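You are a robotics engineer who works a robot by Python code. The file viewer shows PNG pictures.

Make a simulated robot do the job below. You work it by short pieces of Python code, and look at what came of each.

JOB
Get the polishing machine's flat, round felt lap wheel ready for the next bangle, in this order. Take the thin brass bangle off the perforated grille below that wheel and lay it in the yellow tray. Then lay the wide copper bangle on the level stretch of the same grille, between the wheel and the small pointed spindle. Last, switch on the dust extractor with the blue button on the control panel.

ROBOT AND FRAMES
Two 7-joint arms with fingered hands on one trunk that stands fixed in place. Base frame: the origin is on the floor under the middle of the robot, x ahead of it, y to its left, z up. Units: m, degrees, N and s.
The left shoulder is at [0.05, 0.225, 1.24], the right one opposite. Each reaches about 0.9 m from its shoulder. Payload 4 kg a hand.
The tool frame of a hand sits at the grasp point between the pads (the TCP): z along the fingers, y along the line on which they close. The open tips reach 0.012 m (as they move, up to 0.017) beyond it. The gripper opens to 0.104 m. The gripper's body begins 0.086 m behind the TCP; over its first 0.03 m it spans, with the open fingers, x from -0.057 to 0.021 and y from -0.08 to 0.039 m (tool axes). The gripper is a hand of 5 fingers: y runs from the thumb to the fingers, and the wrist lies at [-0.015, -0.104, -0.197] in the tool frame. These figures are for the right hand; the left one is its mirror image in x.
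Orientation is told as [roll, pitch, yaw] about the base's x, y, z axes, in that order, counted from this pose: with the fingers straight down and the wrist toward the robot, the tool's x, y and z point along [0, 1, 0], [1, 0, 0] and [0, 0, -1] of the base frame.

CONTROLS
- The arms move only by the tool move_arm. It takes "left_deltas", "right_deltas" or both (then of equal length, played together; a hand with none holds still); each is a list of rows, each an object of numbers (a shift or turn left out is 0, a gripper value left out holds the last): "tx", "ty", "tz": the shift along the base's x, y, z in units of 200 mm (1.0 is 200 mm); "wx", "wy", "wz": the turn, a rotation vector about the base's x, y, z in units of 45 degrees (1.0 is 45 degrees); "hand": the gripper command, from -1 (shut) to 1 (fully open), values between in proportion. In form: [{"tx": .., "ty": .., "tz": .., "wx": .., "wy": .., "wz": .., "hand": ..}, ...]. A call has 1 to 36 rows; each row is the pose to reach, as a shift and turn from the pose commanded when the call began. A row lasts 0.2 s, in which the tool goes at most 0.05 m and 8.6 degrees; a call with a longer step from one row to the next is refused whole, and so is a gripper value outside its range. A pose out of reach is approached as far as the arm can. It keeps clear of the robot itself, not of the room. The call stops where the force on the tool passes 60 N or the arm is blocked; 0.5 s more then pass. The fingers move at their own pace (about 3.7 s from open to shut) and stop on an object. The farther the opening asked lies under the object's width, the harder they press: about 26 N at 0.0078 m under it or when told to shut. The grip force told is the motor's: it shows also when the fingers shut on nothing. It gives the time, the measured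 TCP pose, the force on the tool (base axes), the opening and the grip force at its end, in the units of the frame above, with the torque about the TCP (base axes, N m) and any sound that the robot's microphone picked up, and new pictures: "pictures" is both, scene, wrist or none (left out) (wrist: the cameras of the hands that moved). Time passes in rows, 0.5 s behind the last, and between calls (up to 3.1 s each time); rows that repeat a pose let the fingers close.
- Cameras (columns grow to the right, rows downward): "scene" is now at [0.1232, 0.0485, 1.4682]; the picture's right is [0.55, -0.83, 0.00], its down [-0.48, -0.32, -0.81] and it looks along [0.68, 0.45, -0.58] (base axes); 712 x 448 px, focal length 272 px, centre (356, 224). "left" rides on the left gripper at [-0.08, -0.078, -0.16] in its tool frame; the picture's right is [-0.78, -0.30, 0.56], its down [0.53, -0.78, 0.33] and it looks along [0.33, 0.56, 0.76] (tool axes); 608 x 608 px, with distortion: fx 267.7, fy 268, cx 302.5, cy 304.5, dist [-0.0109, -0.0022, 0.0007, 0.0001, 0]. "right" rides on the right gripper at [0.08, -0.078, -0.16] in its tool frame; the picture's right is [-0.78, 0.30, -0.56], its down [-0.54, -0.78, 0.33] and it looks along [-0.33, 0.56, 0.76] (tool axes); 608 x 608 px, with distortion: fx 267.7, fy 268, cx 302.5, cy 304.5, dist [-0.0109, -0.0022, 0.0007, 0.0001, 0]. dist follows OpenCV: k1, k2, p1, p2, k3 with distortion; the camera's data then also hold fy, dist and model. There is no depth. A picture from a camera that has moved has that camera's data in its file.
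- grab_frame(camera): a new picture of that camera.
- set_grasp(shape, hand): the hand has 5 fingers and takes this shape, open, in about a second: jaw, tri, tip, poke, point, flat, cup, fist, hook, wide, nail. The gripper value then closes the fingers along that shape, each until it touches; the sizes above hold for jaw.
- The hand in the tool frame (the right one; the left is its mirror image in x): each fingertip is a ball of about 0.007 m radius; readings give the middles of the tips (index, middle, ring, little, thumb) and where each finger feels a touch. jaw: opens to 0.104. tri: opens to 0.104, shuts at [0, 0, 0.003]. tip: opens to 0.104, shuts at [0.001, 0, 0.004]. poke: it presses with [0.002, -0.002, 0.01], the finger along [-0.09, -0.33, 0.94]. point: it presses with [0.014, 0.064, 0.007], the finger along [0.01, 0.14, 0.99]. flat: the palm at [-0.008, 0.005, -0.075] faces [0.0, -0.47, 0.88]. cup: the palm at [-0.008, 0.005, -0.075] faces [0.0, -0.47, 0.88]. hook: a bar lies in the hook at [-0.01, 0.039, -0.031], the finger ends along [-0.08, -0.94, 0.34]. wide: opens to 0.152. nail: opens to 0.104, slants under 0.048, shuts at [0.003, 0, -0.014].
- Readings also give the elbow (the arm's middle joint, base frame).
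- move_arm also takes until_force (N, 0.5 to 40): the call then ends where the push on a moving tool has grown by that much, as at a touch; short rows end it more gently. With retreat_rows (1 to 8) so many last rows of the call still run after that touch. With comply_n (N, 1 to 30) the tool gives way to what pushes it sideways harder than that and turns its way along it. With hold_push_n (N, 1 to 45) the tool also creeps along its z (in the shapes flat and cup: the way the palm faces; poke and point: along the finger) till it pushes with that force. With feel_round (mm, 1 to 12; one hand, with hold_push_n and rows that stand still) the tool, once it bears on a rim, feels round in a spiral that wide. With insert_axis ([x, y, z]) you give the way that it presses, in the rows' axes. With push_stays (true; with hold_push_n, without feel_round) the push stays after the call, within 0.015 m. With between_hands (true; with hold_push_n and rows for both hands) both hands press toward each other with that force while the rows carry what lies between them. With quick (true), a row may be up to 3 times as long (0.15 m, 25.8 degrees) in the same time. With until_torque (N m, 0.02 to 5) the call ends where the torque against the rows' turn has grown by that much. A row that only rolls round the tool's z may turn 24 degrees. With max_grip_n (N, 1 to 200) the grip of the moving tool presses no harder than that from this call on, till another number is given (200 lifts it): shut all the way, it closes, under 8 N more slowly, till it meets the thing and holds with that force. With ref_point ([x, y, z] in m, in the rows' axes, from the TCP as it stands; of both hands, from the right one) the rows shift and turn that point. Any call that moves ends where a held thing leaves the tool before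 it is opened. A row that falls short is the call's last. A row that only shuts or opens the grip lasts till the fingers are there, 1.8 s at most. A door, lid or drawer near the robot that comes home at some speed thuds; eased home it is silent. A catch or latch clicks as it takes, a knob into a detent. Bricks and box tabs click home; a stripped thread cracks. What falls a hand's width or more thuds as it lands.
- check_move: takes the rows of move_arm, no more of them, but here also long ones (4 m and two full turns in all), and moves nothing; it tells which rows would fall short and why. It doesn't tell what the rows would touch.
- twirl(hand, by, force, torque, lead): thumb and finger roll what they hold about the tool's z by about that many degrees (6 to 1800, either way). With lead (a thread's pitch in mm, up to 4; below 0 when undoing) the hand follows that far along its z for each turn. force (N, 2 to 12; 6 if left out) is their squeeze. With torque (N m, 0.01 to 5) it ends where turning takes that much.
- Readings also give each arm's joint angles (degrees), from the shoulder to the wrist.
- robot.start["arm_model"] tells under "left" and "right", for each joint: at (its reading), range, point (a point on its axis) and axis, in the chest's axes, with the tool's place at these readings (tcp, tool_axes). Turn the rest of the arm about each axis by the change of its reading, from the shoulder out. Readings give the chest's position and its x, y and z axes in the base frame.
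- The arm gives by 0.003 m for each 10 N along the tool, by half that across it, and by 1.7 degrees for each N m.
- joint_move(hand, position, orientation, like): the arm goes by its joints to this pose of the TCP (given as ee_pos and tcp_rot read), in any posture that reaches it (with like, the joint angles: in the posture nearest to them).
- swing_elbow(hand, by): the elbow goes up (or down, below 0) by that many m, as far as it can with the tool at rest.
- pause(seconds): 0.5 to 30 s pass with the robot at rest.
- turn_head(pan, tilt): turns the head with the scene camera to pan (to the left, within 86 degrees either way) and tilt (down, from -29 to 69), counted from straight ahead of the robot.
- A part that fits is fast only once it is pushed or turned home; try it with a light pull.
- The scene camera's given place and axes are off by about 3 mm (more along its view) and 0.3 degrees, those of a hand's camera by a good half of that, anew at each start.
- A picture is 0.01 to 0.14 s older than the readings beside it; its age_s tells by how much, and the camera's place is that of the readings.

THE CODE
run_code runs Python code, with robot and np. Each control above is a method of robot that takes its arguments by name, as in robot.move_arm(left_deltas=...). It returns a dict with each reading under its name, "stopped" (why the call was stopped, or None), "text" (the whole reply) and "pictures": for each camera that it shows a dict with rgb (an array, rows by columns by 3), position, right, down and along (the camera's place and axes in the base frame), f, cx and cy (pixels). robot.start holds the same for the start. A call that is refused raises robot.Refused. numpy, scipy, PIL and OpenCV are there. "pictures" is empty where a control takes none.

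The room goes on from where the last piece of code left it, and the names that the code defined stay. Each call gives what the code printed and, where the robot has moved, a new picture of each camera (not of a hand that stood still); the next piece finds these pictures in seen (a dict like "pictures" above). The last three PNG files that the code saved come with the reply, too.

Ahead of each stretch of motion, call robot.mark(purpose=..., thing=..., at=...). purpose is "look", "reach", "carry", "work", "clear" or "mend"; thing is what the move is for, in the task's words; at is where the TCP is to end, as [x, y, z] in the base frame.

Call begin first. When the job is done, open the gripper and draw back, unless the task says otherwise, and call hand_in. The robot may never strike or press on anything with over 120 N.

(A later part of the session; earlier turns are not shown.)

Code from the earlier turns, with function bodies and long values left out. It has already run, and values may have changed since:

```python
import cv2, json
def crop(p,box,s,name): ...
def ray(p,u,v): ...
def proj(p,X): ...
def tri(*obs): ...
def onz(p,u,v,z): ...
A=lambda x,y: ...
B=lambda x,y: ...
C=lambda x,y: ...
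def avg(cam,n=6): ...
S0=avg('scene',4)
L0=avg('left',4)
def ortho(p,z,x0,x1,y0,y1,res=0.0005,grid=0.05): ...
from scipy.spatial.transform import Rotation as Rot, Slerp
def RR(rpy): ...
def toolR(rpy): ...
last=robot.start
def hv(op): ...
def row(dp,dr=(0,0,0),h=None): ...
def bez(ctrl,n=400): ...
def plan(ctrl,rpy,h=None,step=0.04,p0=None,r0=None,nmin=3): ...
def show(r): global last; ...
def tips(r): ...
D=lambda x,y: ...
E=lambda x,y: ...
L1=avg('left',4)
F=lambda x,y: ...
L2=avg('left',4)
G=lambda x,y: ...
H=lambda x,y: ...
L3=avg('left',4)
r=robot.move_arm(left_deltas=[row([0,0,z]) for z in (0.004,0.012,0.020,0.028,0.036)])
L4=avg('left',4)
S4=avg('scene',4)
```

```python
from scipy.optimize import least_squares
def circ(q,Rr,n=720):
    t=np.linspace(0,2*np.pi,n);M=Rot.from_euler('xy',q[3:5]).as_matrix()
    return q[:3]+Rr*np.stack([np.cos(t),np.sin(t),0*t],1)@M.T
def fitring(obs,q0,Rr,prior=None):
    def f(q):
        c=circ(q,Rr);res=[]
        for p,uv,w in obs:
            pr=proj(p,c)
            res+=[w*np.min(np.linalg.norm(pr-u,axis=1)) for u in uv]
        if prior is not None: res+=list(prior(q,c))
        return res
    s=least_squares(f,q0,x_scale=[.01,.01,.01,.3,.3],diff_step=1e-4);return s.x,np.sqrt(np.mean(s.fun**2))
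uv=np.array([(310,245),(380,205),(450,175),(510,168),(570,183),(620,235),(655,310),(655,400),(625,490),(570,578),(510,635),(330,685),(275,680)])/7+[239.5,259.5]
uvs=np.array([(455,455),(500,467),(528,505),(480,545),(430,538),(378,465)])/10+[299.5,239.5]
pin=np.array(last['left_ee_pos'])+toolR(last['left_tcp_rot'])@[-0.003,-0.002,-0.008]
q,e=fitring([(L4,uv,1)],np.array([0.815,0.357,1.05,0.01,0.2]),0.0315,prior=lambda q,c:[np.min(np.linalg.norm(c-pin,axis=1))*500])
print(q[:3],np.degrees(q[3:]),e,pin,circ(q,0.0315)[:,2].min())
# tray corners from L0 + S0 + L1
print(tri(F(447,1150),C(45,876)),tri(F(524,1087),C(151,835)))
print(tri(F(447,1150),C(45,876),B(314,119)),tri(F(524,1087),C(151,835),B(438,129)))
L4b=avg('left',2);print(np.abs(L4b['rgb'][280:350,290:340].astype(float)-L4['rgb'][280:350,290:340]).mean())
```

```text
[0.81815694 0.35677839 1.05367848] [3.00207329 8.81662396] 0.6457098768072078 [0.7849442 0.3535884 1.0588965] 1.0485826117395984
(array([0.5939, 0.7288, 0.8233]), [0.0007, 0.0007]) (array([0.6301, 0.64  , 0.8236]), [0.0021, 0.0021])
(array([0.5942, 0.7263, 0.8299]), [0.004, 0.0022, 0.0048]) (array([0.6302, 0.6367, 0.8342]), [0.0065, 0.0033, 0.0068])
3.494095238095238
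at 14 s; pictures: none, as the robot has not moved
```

```python
rows,W=plan([[0.60,0.36,1.07],[0.485,0.56,1.04],[0.483,0.620,0.875]],[0,0,24],step=0.035)
print(W.round(3));print(robot.check_move(left_deltas=rows)['text'])
r=robot.move_arm(left_deltas=rows);show(r)
L5=avg('left',4);crop(L5,(200,200,440,440),5,'a.png')
```

```text
[[0.784 0.357 1.051]
 [0.775 0.357 1.052]
 [0.761 0.358 1.053]
 [0.743 0.361 1.054]
 [0.722 0.366 1.056]
 [0.697 0.374 1.056]
 [0.671 0.385 1.055]
 [0.645 0.4   1.053]
 [0.618 0.419 1.049]
 [0.593 0.44  1.043]
 [0.569 0.463 1.034]
 [0.549 0.487 1.022]
 [0.531 0.512 1.008]
 [0.516 0.535 0.991]
 [0.504 0.556 0.973]
 [0.495 0.575 0.953]
 [0.49  0.59  0.933]
 [0.486 0.602 0.914]
 [0.484 0.61  0.898]
 [0.483 0.616 0.886]
 [0.483 0.619 0.878]
 [0.483 0.62  0.875]]
every row is in reach
left fingertips at the last pose, as now bent (base frame): [[0.489, 0.617, 0.888], [0.479, 0.625, 0.93], [0.469, 0.639, 0.938], [0.464, 0.65, 0.943], [0.477, 0.613, 0.89]]
stopped None
clock 18.6
left_ee_pos [0.4851, 0.619, 0.8739]
left_tcp_rot [0.3, 0.0, 24.2]
left_wrist_force [0.9, -0.6, 1.5]
left_moment [-0.03, 0.01, 0.02]
left_opening 0.0
left_grip_force 4.7
left_shape nail
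left_fingertips [[-0.0045, 0.0044, -0.0141], [0.008, -0.0036, -0.0563], [0.0244, -0.0048, -0.0643], [0.0366, -0.0057, -0.0687], [-0.003, -0.0086, -0.0148]]
left_joint angles [36.6, 85.5, -61.4, 86.7, 60.0, -33.9, 43.6]
left_elbow [0.0841, 0.571, 1.2118]
{'left_touch': [[-0.001, -0.0011, -0.009], None, None, None, [-0.0012, -0.0047, -0.0071]], "left joints allow a turn about the tool's z of": [10.0, -150.0]}
tips base [[0.491, 0.6166, 0.888], [0.4787, 0.6246, 0.9302], [0.4709, 0.639, 0.9383], [0.465, 0.6497, 0.9428], [0.4785, 0.6127, 0.8887]]
at 19 s; pictures: scene, left, a.png
```

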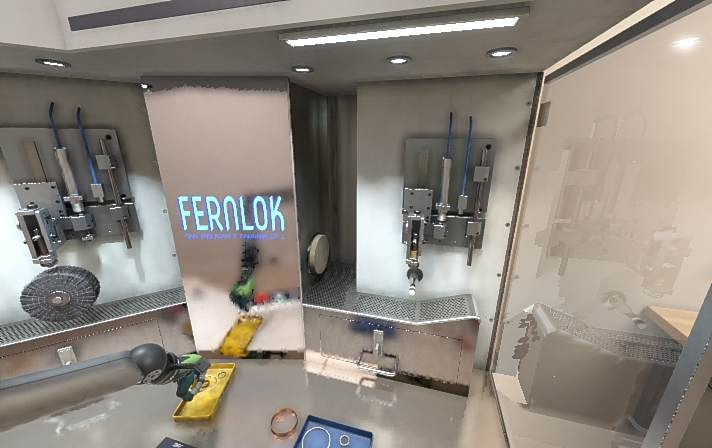

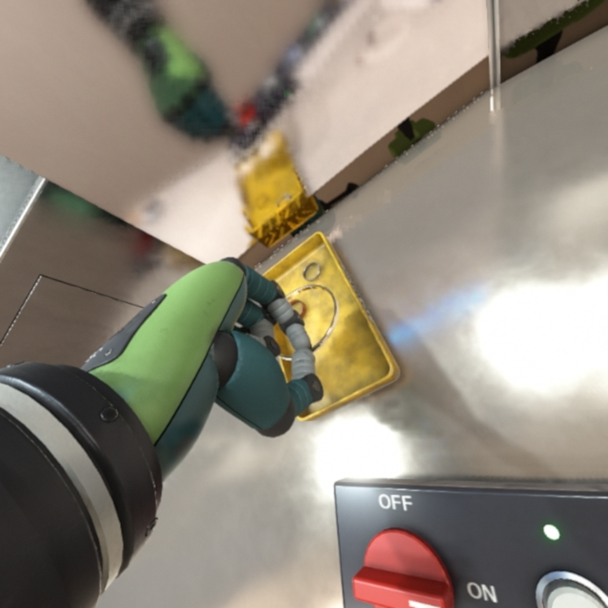

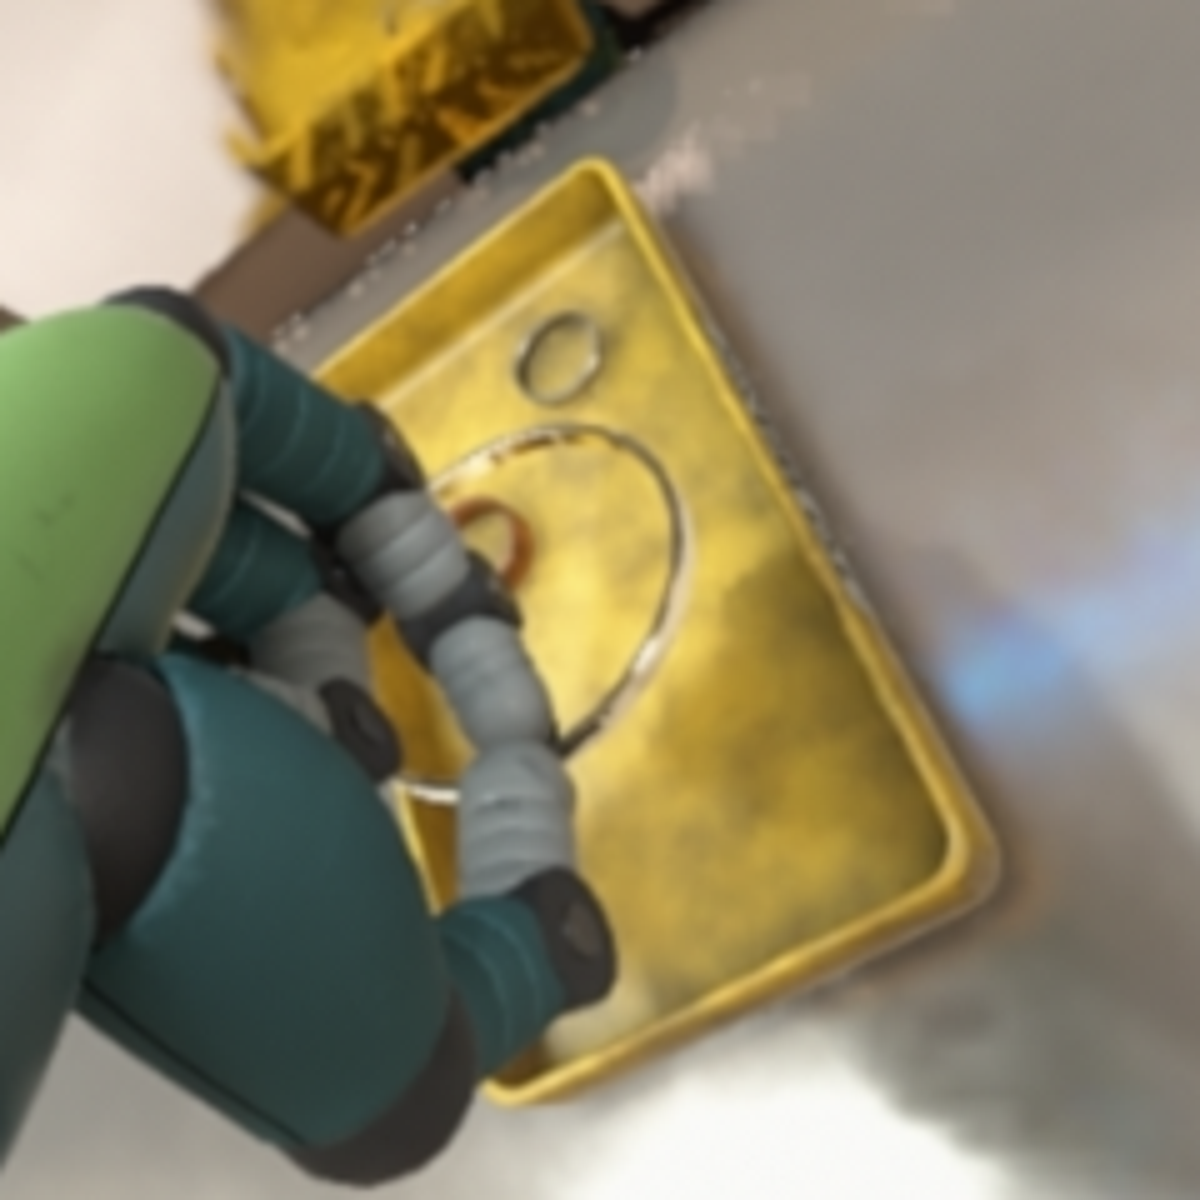

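```python
I=lambda x,y:(L5,200+x/5-.5,200+y/5-.5)
print('FR',tri(I(596,163),C(149,838)),tri(I(596,163),C(149,838),F(523,1089)))
print('NR',tri(I(957,868),C(209,1028)))
print('NL',tri(I(500,1097),C(95,1060)))
print('ring2',tri(I(559,358),C(123,883)))
print('ring1',tri(I(483,547),C(93,932)))
print('led',tri((L5,551.5,531.5),C(306,1160)))
uv=np.array([(440,490),(500,450),(570,432),(630,445),(670,490),(683,560),(655,650),(610,712),(570,745),(440,795),(400,786)])/5+199.5
pin=np.array(last['left_ee_pos'])+toolR(last['left_tcp_rot'])@[-0.003,-0.002,-0.008]
q,e=fitring([(L5,uv,1)],np.array([0.515,0.63,0.875,-0.05,0.2]),0.0315,prior=lambda q,c:[np.min(np.linalg.norm(c-pin,axis=1))*500])
print(q[:3],np.degrees(q[3:]),e,pin,circ(q,0.0315)[:,2].min())
ortho(L5,0.842,0.42,0.66,0.54,0.76,res=0.00025,grid=0.02).save('a.png')
# thumb knuckle in tool frame
K=tri((L4,240+520/7-.5,260+900/7-.5),(S4,300+355/10-.5,240+525/10-.5));print(K)
S5=avg('scene',4);crop(S5,(150,340,250,430),10,'b.png')
```

```text
FR (array([0.6272, 0.6409, 0.8282]), [0.0004, 0.0004]) (array([0.6286, 0.6413, 0.8245]), [0.0016, 0.0012, 0.0025])
NR (array([0.4725, 0.5674, 0.8518]), [0.0009, 0.0009])
NL (array([0.4407, 0.6522, 0.8321]), [0.001, 0.001])
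ring2 (array([0.5984, 0.6667, 0.8013]), [0.001, 0.001])
ring1 (array([0.5542, 0.6862, 0.8001]), [0.0012, 0.0012])
led (array([0.3992, 0.5009, 0.8441]), [0.0007, 0.0007])
[0.51100084 0.62664328 0.87439614] [-1.21307673 13.27874705] 0.3569807009974002 [0.48452268 0.61540562 0.88188418] 0.8671319068118276
(array([0.7575, 0.3471, 1.0796]), [0.0053, 0.0053])
at 19 s; pictures: a.png, b.png
```

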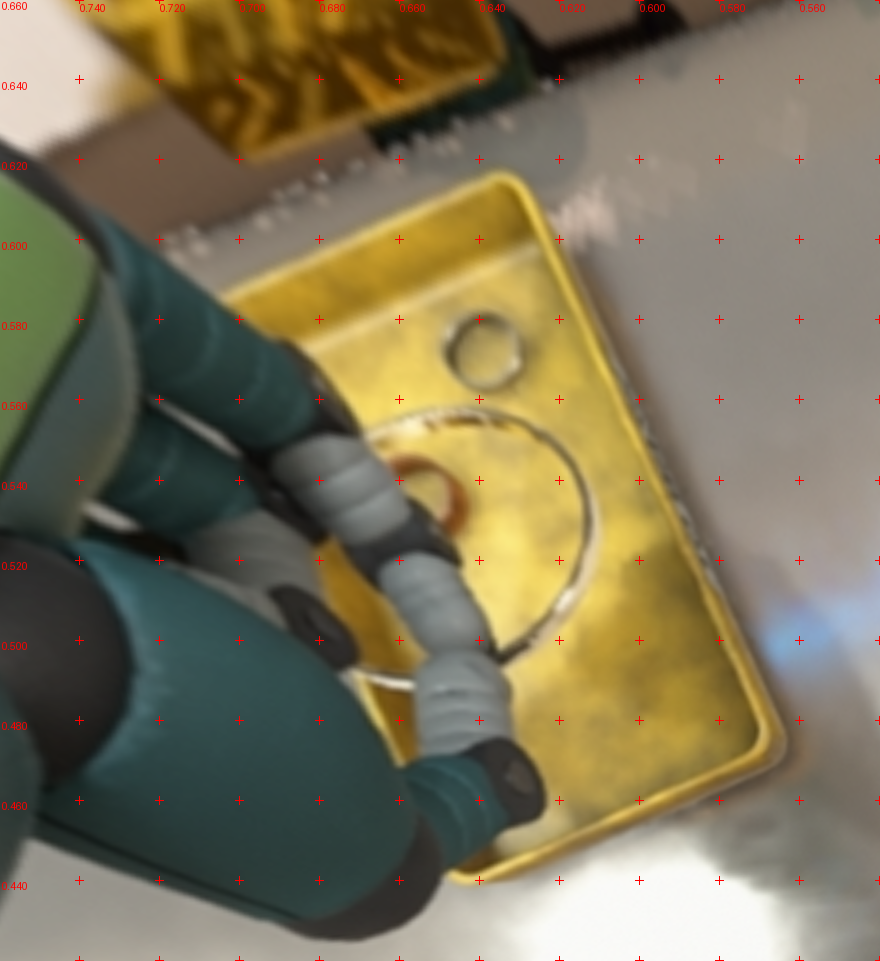

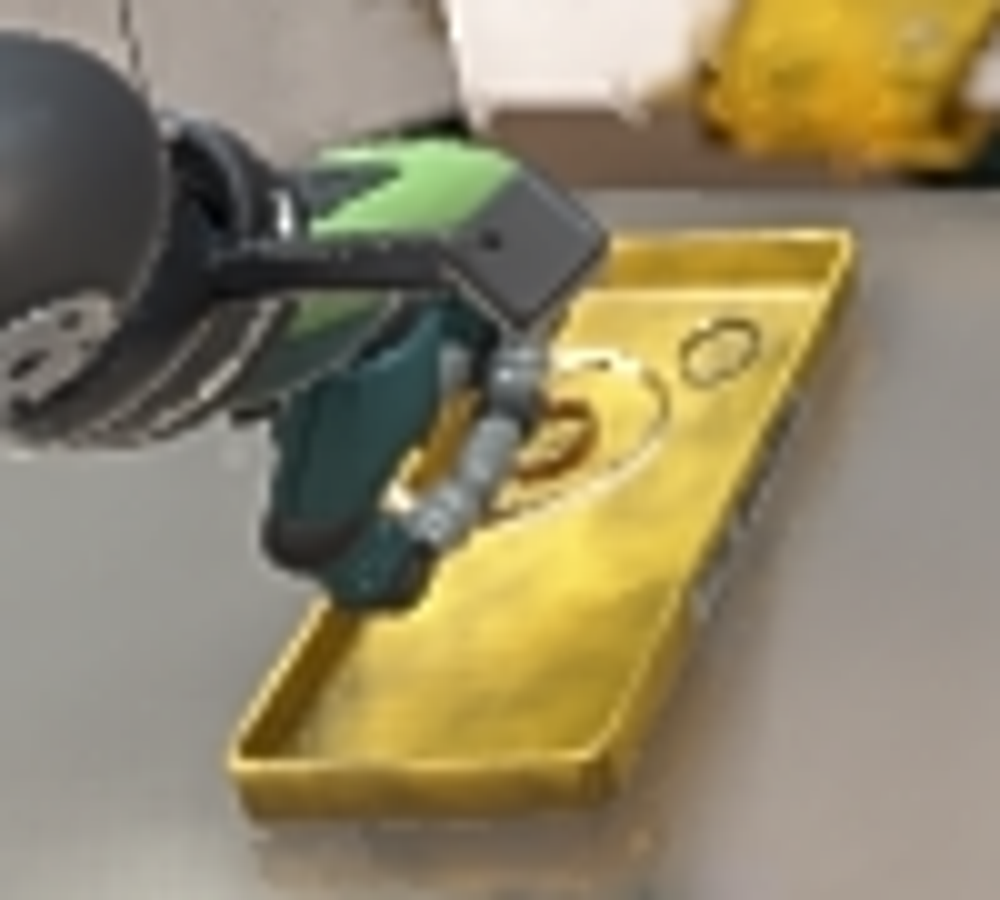

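```python
J=lambda x,y:(S5,150+x/10-.5,340+y/10-.5)
def fromortho(p,z,x1,y1,res,u,v): return (p,*proj(p,[x1-v*res,y1-u*res,z])[0])
O=lambda p,u,v: fromortho(p,1.02,0.90,0.45,0.0002,u,v)
O2=lambda p,u,v: fromortho(p,0.83,0.75,0.8,0.0005,u,v)
feats=dict(
 FR=[I(596,163),O2(L0,317,245),F(523,1089),O2(S0,301,229),J(848,236)],
 NR=[I(957,868),O2(L0,453,550),O2(S0,447,531),J(595,757)],
 NL=[I(500,1097),O2(L0,296,618),O2(S0,274,606),J(236,768)],
 ring2=[I(559,358),O2(L0,290,328),F(518,1142),O2(S0,296,322),J(720,353)],
 ring1=[I(483,547),O2(L0,254,412),O2(S0,258,409)],
 led=[(L5,551,531.5),O2(L0,592,702),O2(S0,583,693)],
 led2=[O2(L0,713,688),O2(S0,705,679)],
 led3=[O2(L0,833,674),O2(S0,827,665)],
 led4=[O2(L0,952,660),O2(S0,950,652)],
 blue=[O2(L0,718,745),O2(S0,702,732)],
 green=[O2(L0,841,731),O2(S0,824,717)],
 yel=[O2(L0,962,717),O2(S0,948,704)],
 silver=[O2(L0,997,439),O2(S0,1011,440)],
 brass=[O(L0,465,388),O(L1,471,398),O(L2,471,400),A(342,503)],
 wall=[O(L0,566,152),O(L1,585,150),O(L2,589,158),A(405,482)],
 h1=[O(L0,669,236),O(L1,687,232),O(L2,688,240)],
 h2=[O(L0,535,641),O(L1,553,637),O(L2,552,640)],
 h3=[O(L0,398,68),O(L1,416,65),O(L2,420,73)],
)
names=list(feats)
def adj(p,m):
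    M=np.stack([p['right'],p['down'],p['along']],1);M2=M@Rot.from_rotvec(m[:3]).as_matrix()
    q=dict(p);q['right'],q['down'],q['along']=M2.T;q['position']=np.array(p['position'])+M@m[3:];return q
def f(x):
    mL,mS=x[:6],x[6:12];res=list(mL/np.r_[[np.radians(.17)]*3,.0012,.0012,.002])+list(mS/np.r_[[np.radians(.3)]*3,.002,.002,.004])
    for i,n in enumerate(names):
        X=x[12+3*i:15+3*i]
        for p,u,v in feats[n]:
            res+=list((proj(adj(p,mL if 'dist' in p else mS),X)[0]-[u,v])/0.4)
    return res
x0=np.r_[np.zeros(12),np.concatenate([tri(*feats[n])[0] for n in names])]
s=least_squares(f,x0,loss='soft_l1',x_scale=0.001)
cov=np.linalg.inv(s.jac.T@s.jac);sd=np.sqrt(np.diag(cov))
mL,mS=s.x[:6],s.x[6:12]
print(np.degrees(mL[:3]),mL[3:],np.degrees(mS[:3]),mS[3:],np.sqrt(np.mean(s.fun**2)))
for i,n in enumerate(names):print(n,s.x[12+3*i:15+3*i].round(4),sd[12+3*i:15+3*i].round(4))
```

```text
[-0.14604395  0.14989386  0.14985129] [ 0.00014179  0.0001146  -0.00107623] [-0.53574431  0.09027481 -0.24326268] [-0.00343155  0.00014613  0.0055213 ] 0.9072795016189467
FR [0.6269 0.6398 0.827 ] [0.0019 0.0019 0.0022]
NR [0.474  0.5718 0.8304] [0.0015 0.0017 0.0031]
NL [0.4386 0.6512 0.8313] [0.0015 0.0023 0.0031]
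ring2 [0.5912 0.6587 0.8116] [0.0019 0.0021 0.0024]
ring1 [0.55   0.6785 0.8087] [0.0033 0.0047 0.0063]
led [0.3961 0.499  0.836 ] [0.0013 0.0014 0.0029]
led2 [0.4036 0.4411 0.8322] [0.0016 0.0018 0.0034]
led3 [0.4105 0.3813 0.8326] [0.0015 0.0017 0.0033]
led4 [0.4176 0.3217 0.8312] [0.0014 0.0016 0.0033]
blue [0.375  0.4384 0.839 ] [0.0015 0.0018 0.0034]
green [0.3816 0.378  0.8414] [0.0014 0.0016 0.0033]
yel [0.3885 0.3184 0.8407] [0.0014 0.0015 0.0032]
silver [0.5316 0.2965 0.8171] [0.0018 0.0015 0.0035]
brass [0.8186 0.3548 1.0208] [0.0018 0.0015 0.0022]
wall [0.8718 0.3335 1.0155] [0.0021 0.0015 0.0023]
h1 [0.8547 0.3129 1.0158] [0.0021 0.0015 0.0023]
h2 [0.7718 0.3402 1.0174] [0.0016 0.0015 0.0022]
h3 [0.8884 0.3677 1.0162] [0.0021 0.0016 0.0022]
at 19 s; pictures: none, as the robot has not moved
```

```python
robot.mark(purpose='carry',thing='thin brass bangle',at=[0.4916,0.6268,0.816])
rows,W=plan([[0.4916,0.6268,0.86],[0.4916,0.6268,0.829]],[0,0,24],step=0.02)
r=robot.move_arm(left_deltas=rows);show(r)
r=robot.move_arm(left_deltas=[row([0,0,-0.003*i]) for i in range(1,5)],until_force=2);show(r)
L6=avg('left',4);crop(L6,(200,200,440,440),5,'a.png')
S6=avg('scene',4);crop(S6,(150,340,250,430),10,'b.png')
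```

```text
stopped None
clock 20.0
left_ee_pos [0.4903, 0.628, 0.8282]
left_tcp_rot [-0.2, 0.1, 24.1]
left_wrist_force [0.7, 0.7, 0.2]
left_moment [-0.01, -0.01, -0.01]
left_opening 0.0
left_grip_force 4.9
left_shape nail
left_fingertips [[-0.0045, 0.0044, -0.0141], [0.008, -0.0036, -0.0563], [0.0244, -0.0048, -0.0643], [0.0366, -0.0057, -0.0687], [-0.003, -0.0086, -0.0148]]
left_joint angles [38.0, 80.8, -66.5, 79.5, 60.3, -28.9, 42.1]
left_elbow [0.0999, 0.5715, 1.1868]
{'left_touch': [[-0.001, -0.002, -0.009], None, None, None, [-0.0007, -0.0041, -0.0082]], "left joints allow a turn about the tool's z of": [0.0, -140.0]}
tips base [[0.4962, 0.6257, 0.8423], [0.4838, 0.6341, 0.8845], [0.476, 0.6486, 0.8924], [0.4702, 0.6593, 0.8968], [0.4837, 0.6218, 0.843]]
stopped None
clock 21.2
left_ee_pos [0.4908, 0.627, 0.8164]
left_tcp_rot [-0.2, 0.1, 24.0]
left_wrist_force [-0.3, -0.5, -0.2]
left_moment [-0.01, 0.04, -0.03]
left_opening 0.0
left_grip_force 5.0
left_shape nail
left_fingertips [[-0.0045, 0.0044, -0.0141], [0.008, -0.0036, -0.0563], [0.0244, -0.0048, -0.0643], [0.0366, -0.0057, -0.0687], [-0.003, -0.0086, -0.0148]]
left_joint angles [37.0, 79.7, -66.7, 78.4, 59.2, -27.8, 42.9]
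left_elbow [0.104, 0.5669, 1.1823]
{'left_touch': [[-0.0004, -0.0021, -0.0086], None, None, None, [-0.0009, -0.0041, -0.0103]], "left joints allow a turn about the tool's z of": [0.0, -130.0]}
tips base [[0.4967, 0.6247, 0.8305], [0.4843, 0.6331, 0.8727], [0.4765, 0.6476, 0.8806], [0.4707, 0.6584, 0.885], [0.4842, 0.6208, 0.8312]]
at 21 s; pictures: scene, left, a.png, b.png
```

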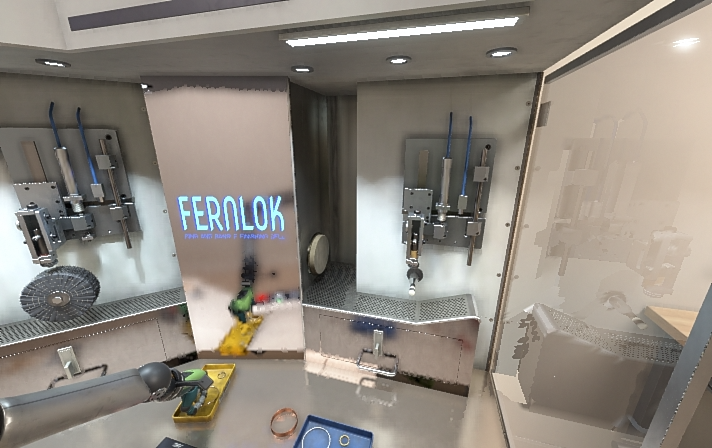

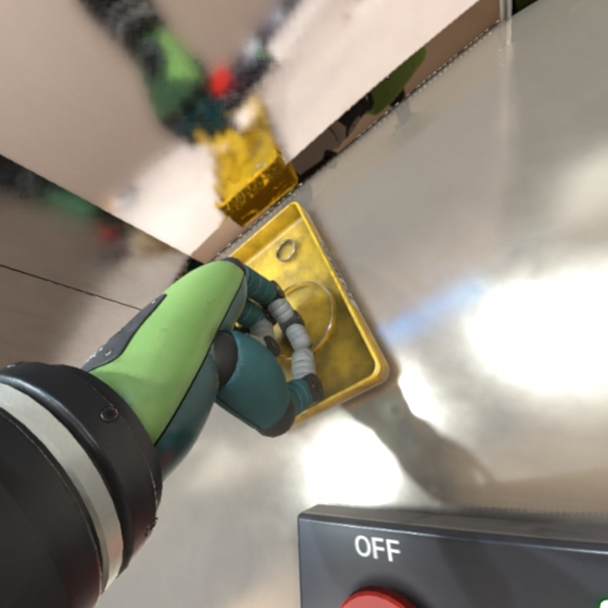

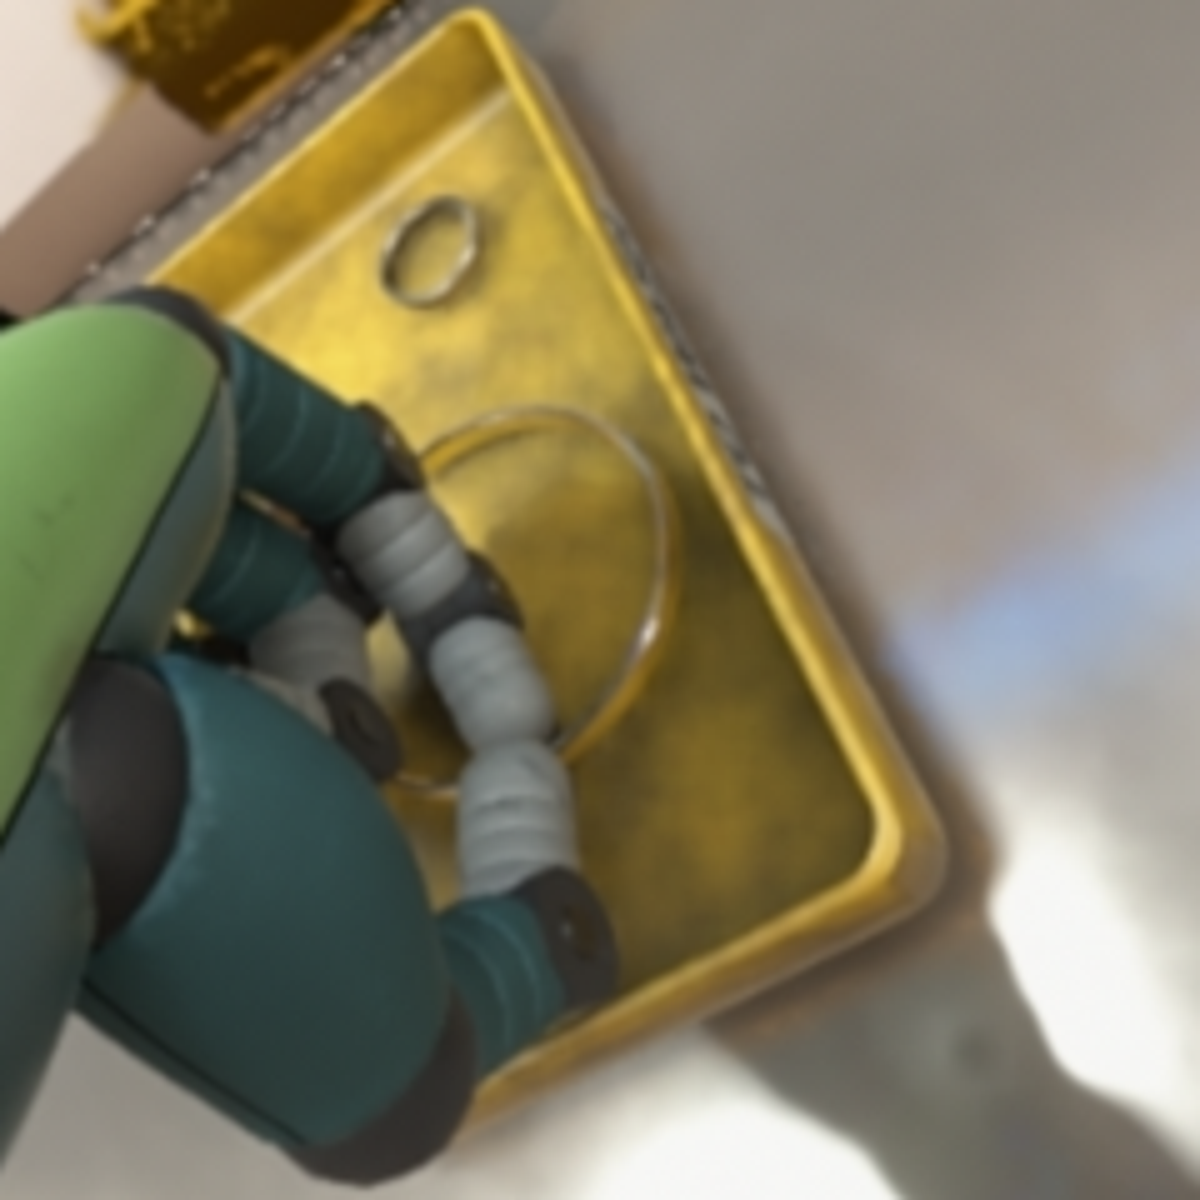

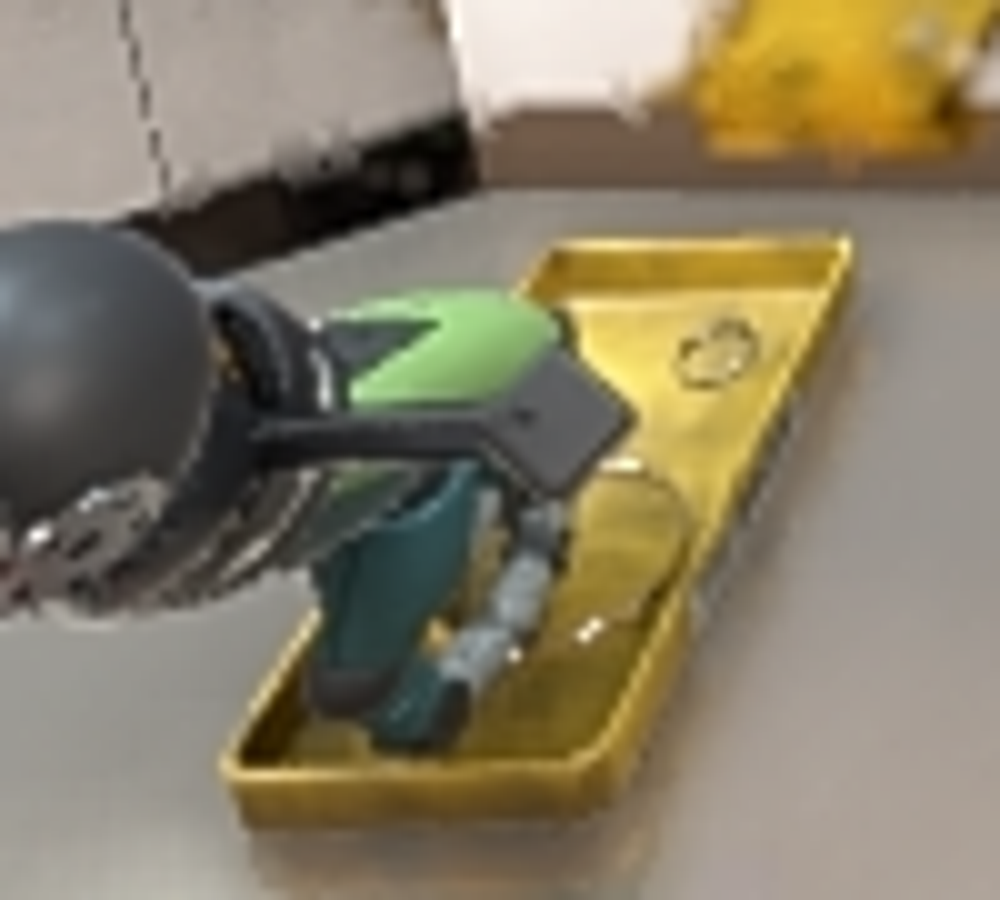

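```python
u=np.array([np.cos(np.radians(24)),np.sin(np.radians(24)),0]);Z=np.array([0,0,1.])
robot.mark(purpose='clear',thing='thin brass bangle',at=[0.495,0.62,0.885])
h=hv(0.016)
rows=[row(u*0.001,h=h),row(u*0.003,h=h),row(u*0.005,h=h),row(u*0.005+Z*0.004,h=h),row(u*0.005+Z*0.016,h=h),row(u*0.005+Z*0.036,h=h),row(u*0.005+Z*0.056+[0,-0.004,0],h=h),row(u*0.005+Z*0.068+[0,-0.01,0],h=h)]
r=robot.move_arm(left_deltas=rows);show(r)
L7=avg('left',4);crop(L7,(200,200,440,440),5,'a.png')
S7=avg('scene',4);crop(S7,(150,340,330,448),7,'b.png')
ortho(adj(S0,mS),0.816,0.48,0.61,0.32,0.46,res=0.0002,grid=0.02).save('c.png')
```

```text
stopped None
clock 24.0
left_ee_pos [0.4961, 0.6177, 0.8843]
left_tcp_rot [-0.1, 0.0, 24.0]
left_wrist_force [-0.1, 0.2, 0.3]
left_moment [-0.02, 0.0, 0.0]
left_opening 0.0168
left_grip_force 0.1
left_shape nail
left_fingertips [[-0.0031, 0.0148, -0.0137], [0.0093, -0.0041, -0.0468], [0.0244, -0.0069, -0.0558], [0.038, -0.008, -0.0623], [-0.0032, -0.0154, -0.0148]]
left_joint angles [40.7, 84.8, -63.1, 85.6, 62.4, -35.7, 40.8]
left_elbow [0.0899, 0.5745, 1.2089]
{"left joints allow a turn about the tool's z of": [10.0, -150.0]}
tips base [[0.5109, 0.6209, 0.898], [0.4885, 0.6246, 0.9311], [0.4798, 0.6373, 0.9401], [0.4733, 0.6493, 0.9465], [0.4833, 0.6085, 0.8991]]
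at 24 s; pictures: scene, left, a.png, b.png, c.png
```

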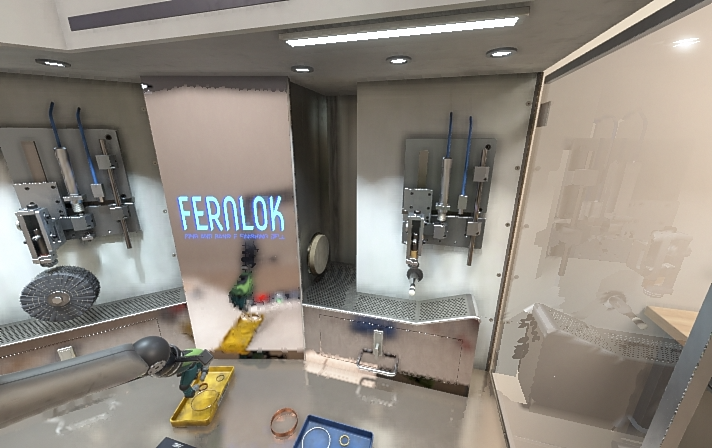

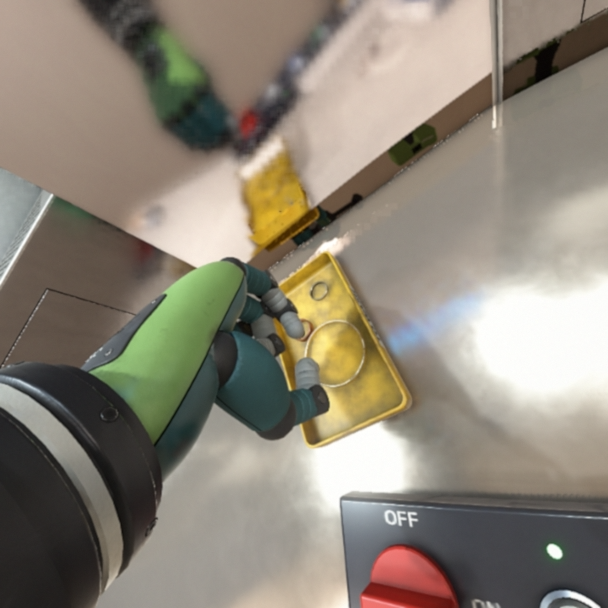

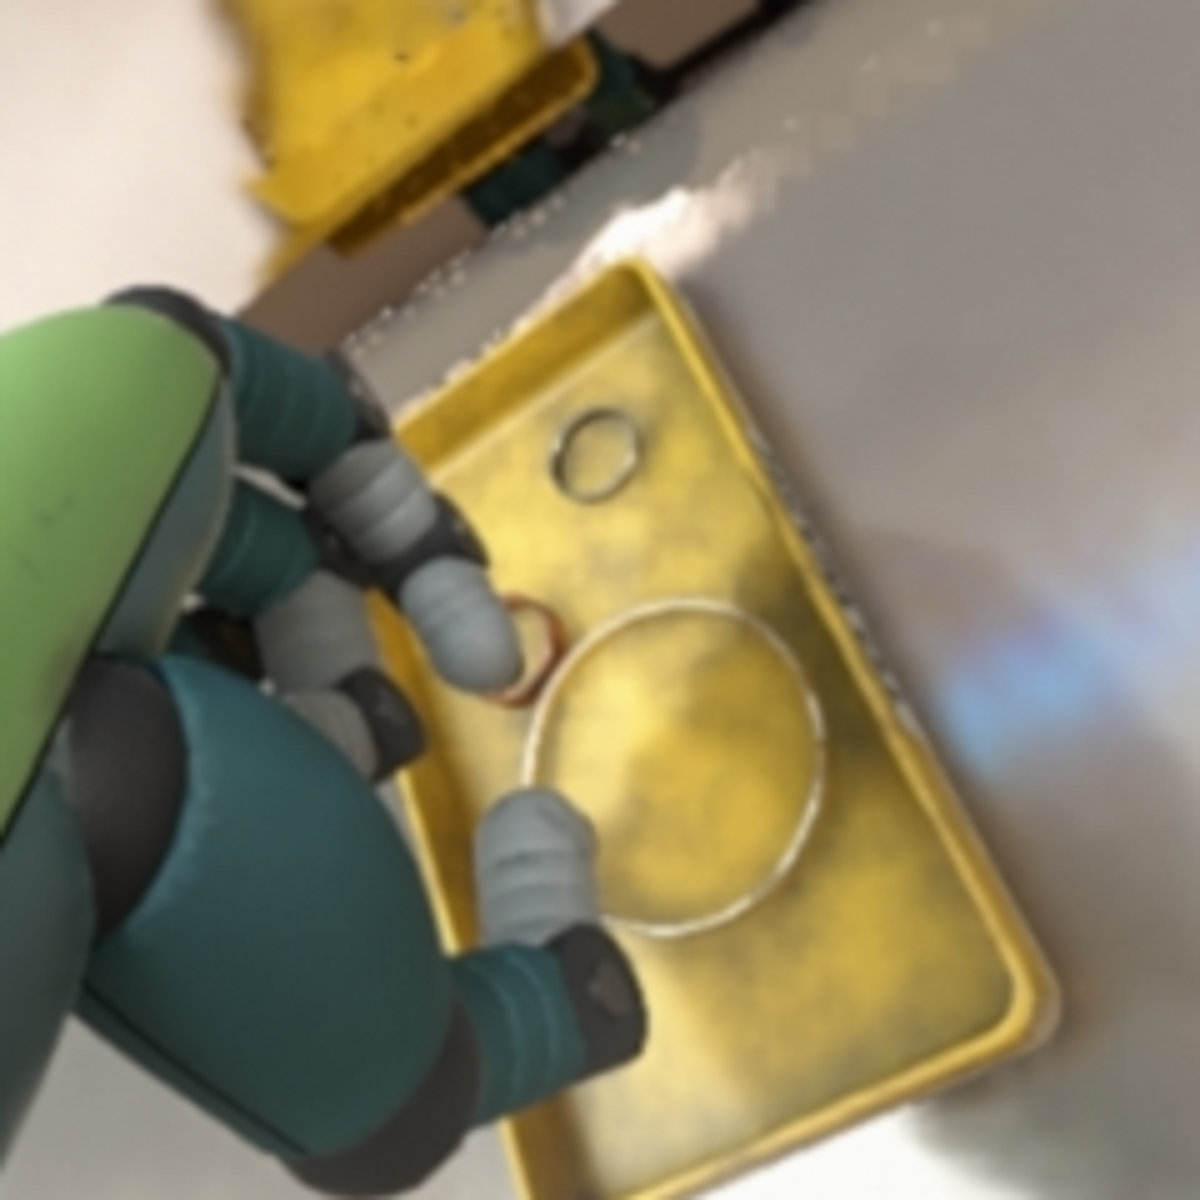

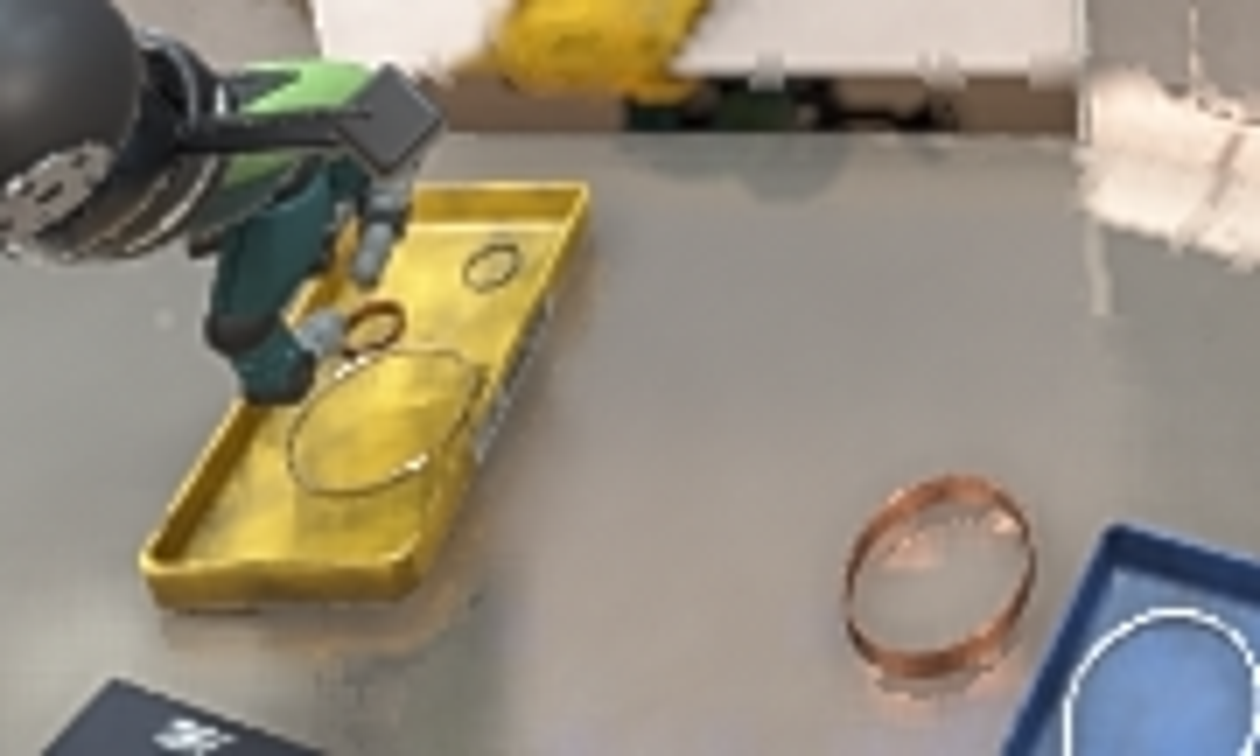

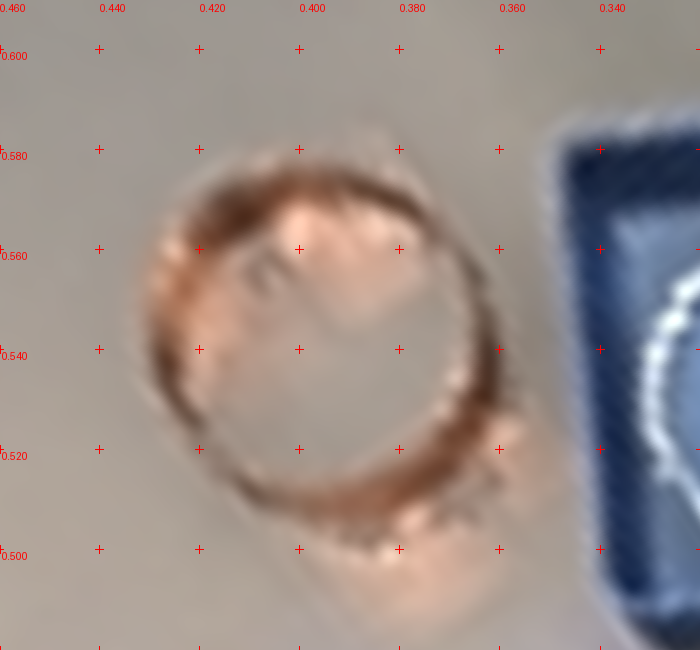

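```python
robot.mark(purpose='reach',thing='wide copper bangle',at=[0.509,0.391,0.821])
r=robot.set_grasp(shape='tri',hand='left');show(r)
rows,W=plan([[0.50,0.52,0.905],[0.508,0.41,0.895],[0.508,0.391,0.858]],[0,0,7],h=hv(0.024),step=0.026)
print(len(rows),robot.check_move(left_deltas=rows)['text'])
r=robot.move_arm(left_deltas=rows,max_grip_n=15);show(r)
L8=avg('left',4);crop(L8,(220,240,420,440),6,'a.png')
S8=avg('scene',4);crop(S8,(150,340,330,448),7,'b.png')
ortho(adj(L8,mL),0.82,0.48,0.61,0.32,0.46,res=0.0002,grid=0.02).save('c.png')
```

```text
stopped None
clock 24.9
left_ee_pos [0.4963, 0.6178, 0.8839]
left_tcp_rot [-0.2, 0.1, 24.0]
left_wrist_force [-0.9, -1.1, 0.8]
left_moment [0.01, -0.02, 0.01]
left_opening 0.0934
left_grip_force 0.1
left_shape tri
left_fingertips [[-0.0078, 0.0575, 0.0034], [0.0095, 0.0535, 0.0042], [0.0244, -0.0069, -0.0558], [0.038, -0.008, -0.0623], [-0.0014, -0.0569, 0.0024]]
left_joint angles [40.8, 84.7, -63.2, 85.5, 62.6, -35.7, 40.6]
left_elbow [0.0913, 0.5741, 1.2105]
{}
tips base [[0.552, 0.634, 0.8804], [0.5413, 0.6482, 0.8796], [0.4801, 0.6375, 0.9396], [0.4735, 0.6495, 0.9461], [0.4449, 0.5934, 0.8816]]
14 every row is in reach
left fingertips at the last pose, as now bent (base frame): [[0.566, 0.391, 0.856], [0.564, 0.408, 0.855], [0.497, 0.416, 0.915], [0.495, 0.428, 0.921], [0.448, 0.385, 0.857]]
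stopped None
clock 28.3
left_ee_pos [0.5066, 0.3927, 0.8588]
left_tcp_rot [0.4, 0.0, 7.2]
left_wrist_force [0.5, -0.1, 1.1]
left_moment [0.0, 0.0, 0.0]
left_opening 0.0257
left_grip_force 0.1
left_shape tri
left_fingertips [[-0.0094, 0.0188, 0.0038], [0.0088, 0.0191, 0.0048], [0.0251, -0.0074, -0.0554], [0.0364, -0.0086, -0.0623], [0.0001, -0.0205, 0.0033]]
left_joint angles [41.1, 73.7, -64.9, 108.3, 38.2, -48.7, 58.1]
left_elbow [0.1277, 0.555, 1.1577]
{"left joints allow a turn about the tool's z of": [200.0, -130.0]}
tips base [[0.5264, 0.3858, 0.8549], [0.5244, 0.4039, 0.8541], [0.4962, 0.4163, 0.9144], [0.4936, 0.4273, 0.9214], [0.4862, 0.3903, 0.8555]]
at 28 s; pictures: scene, left, a.png, b.png, c.png
```

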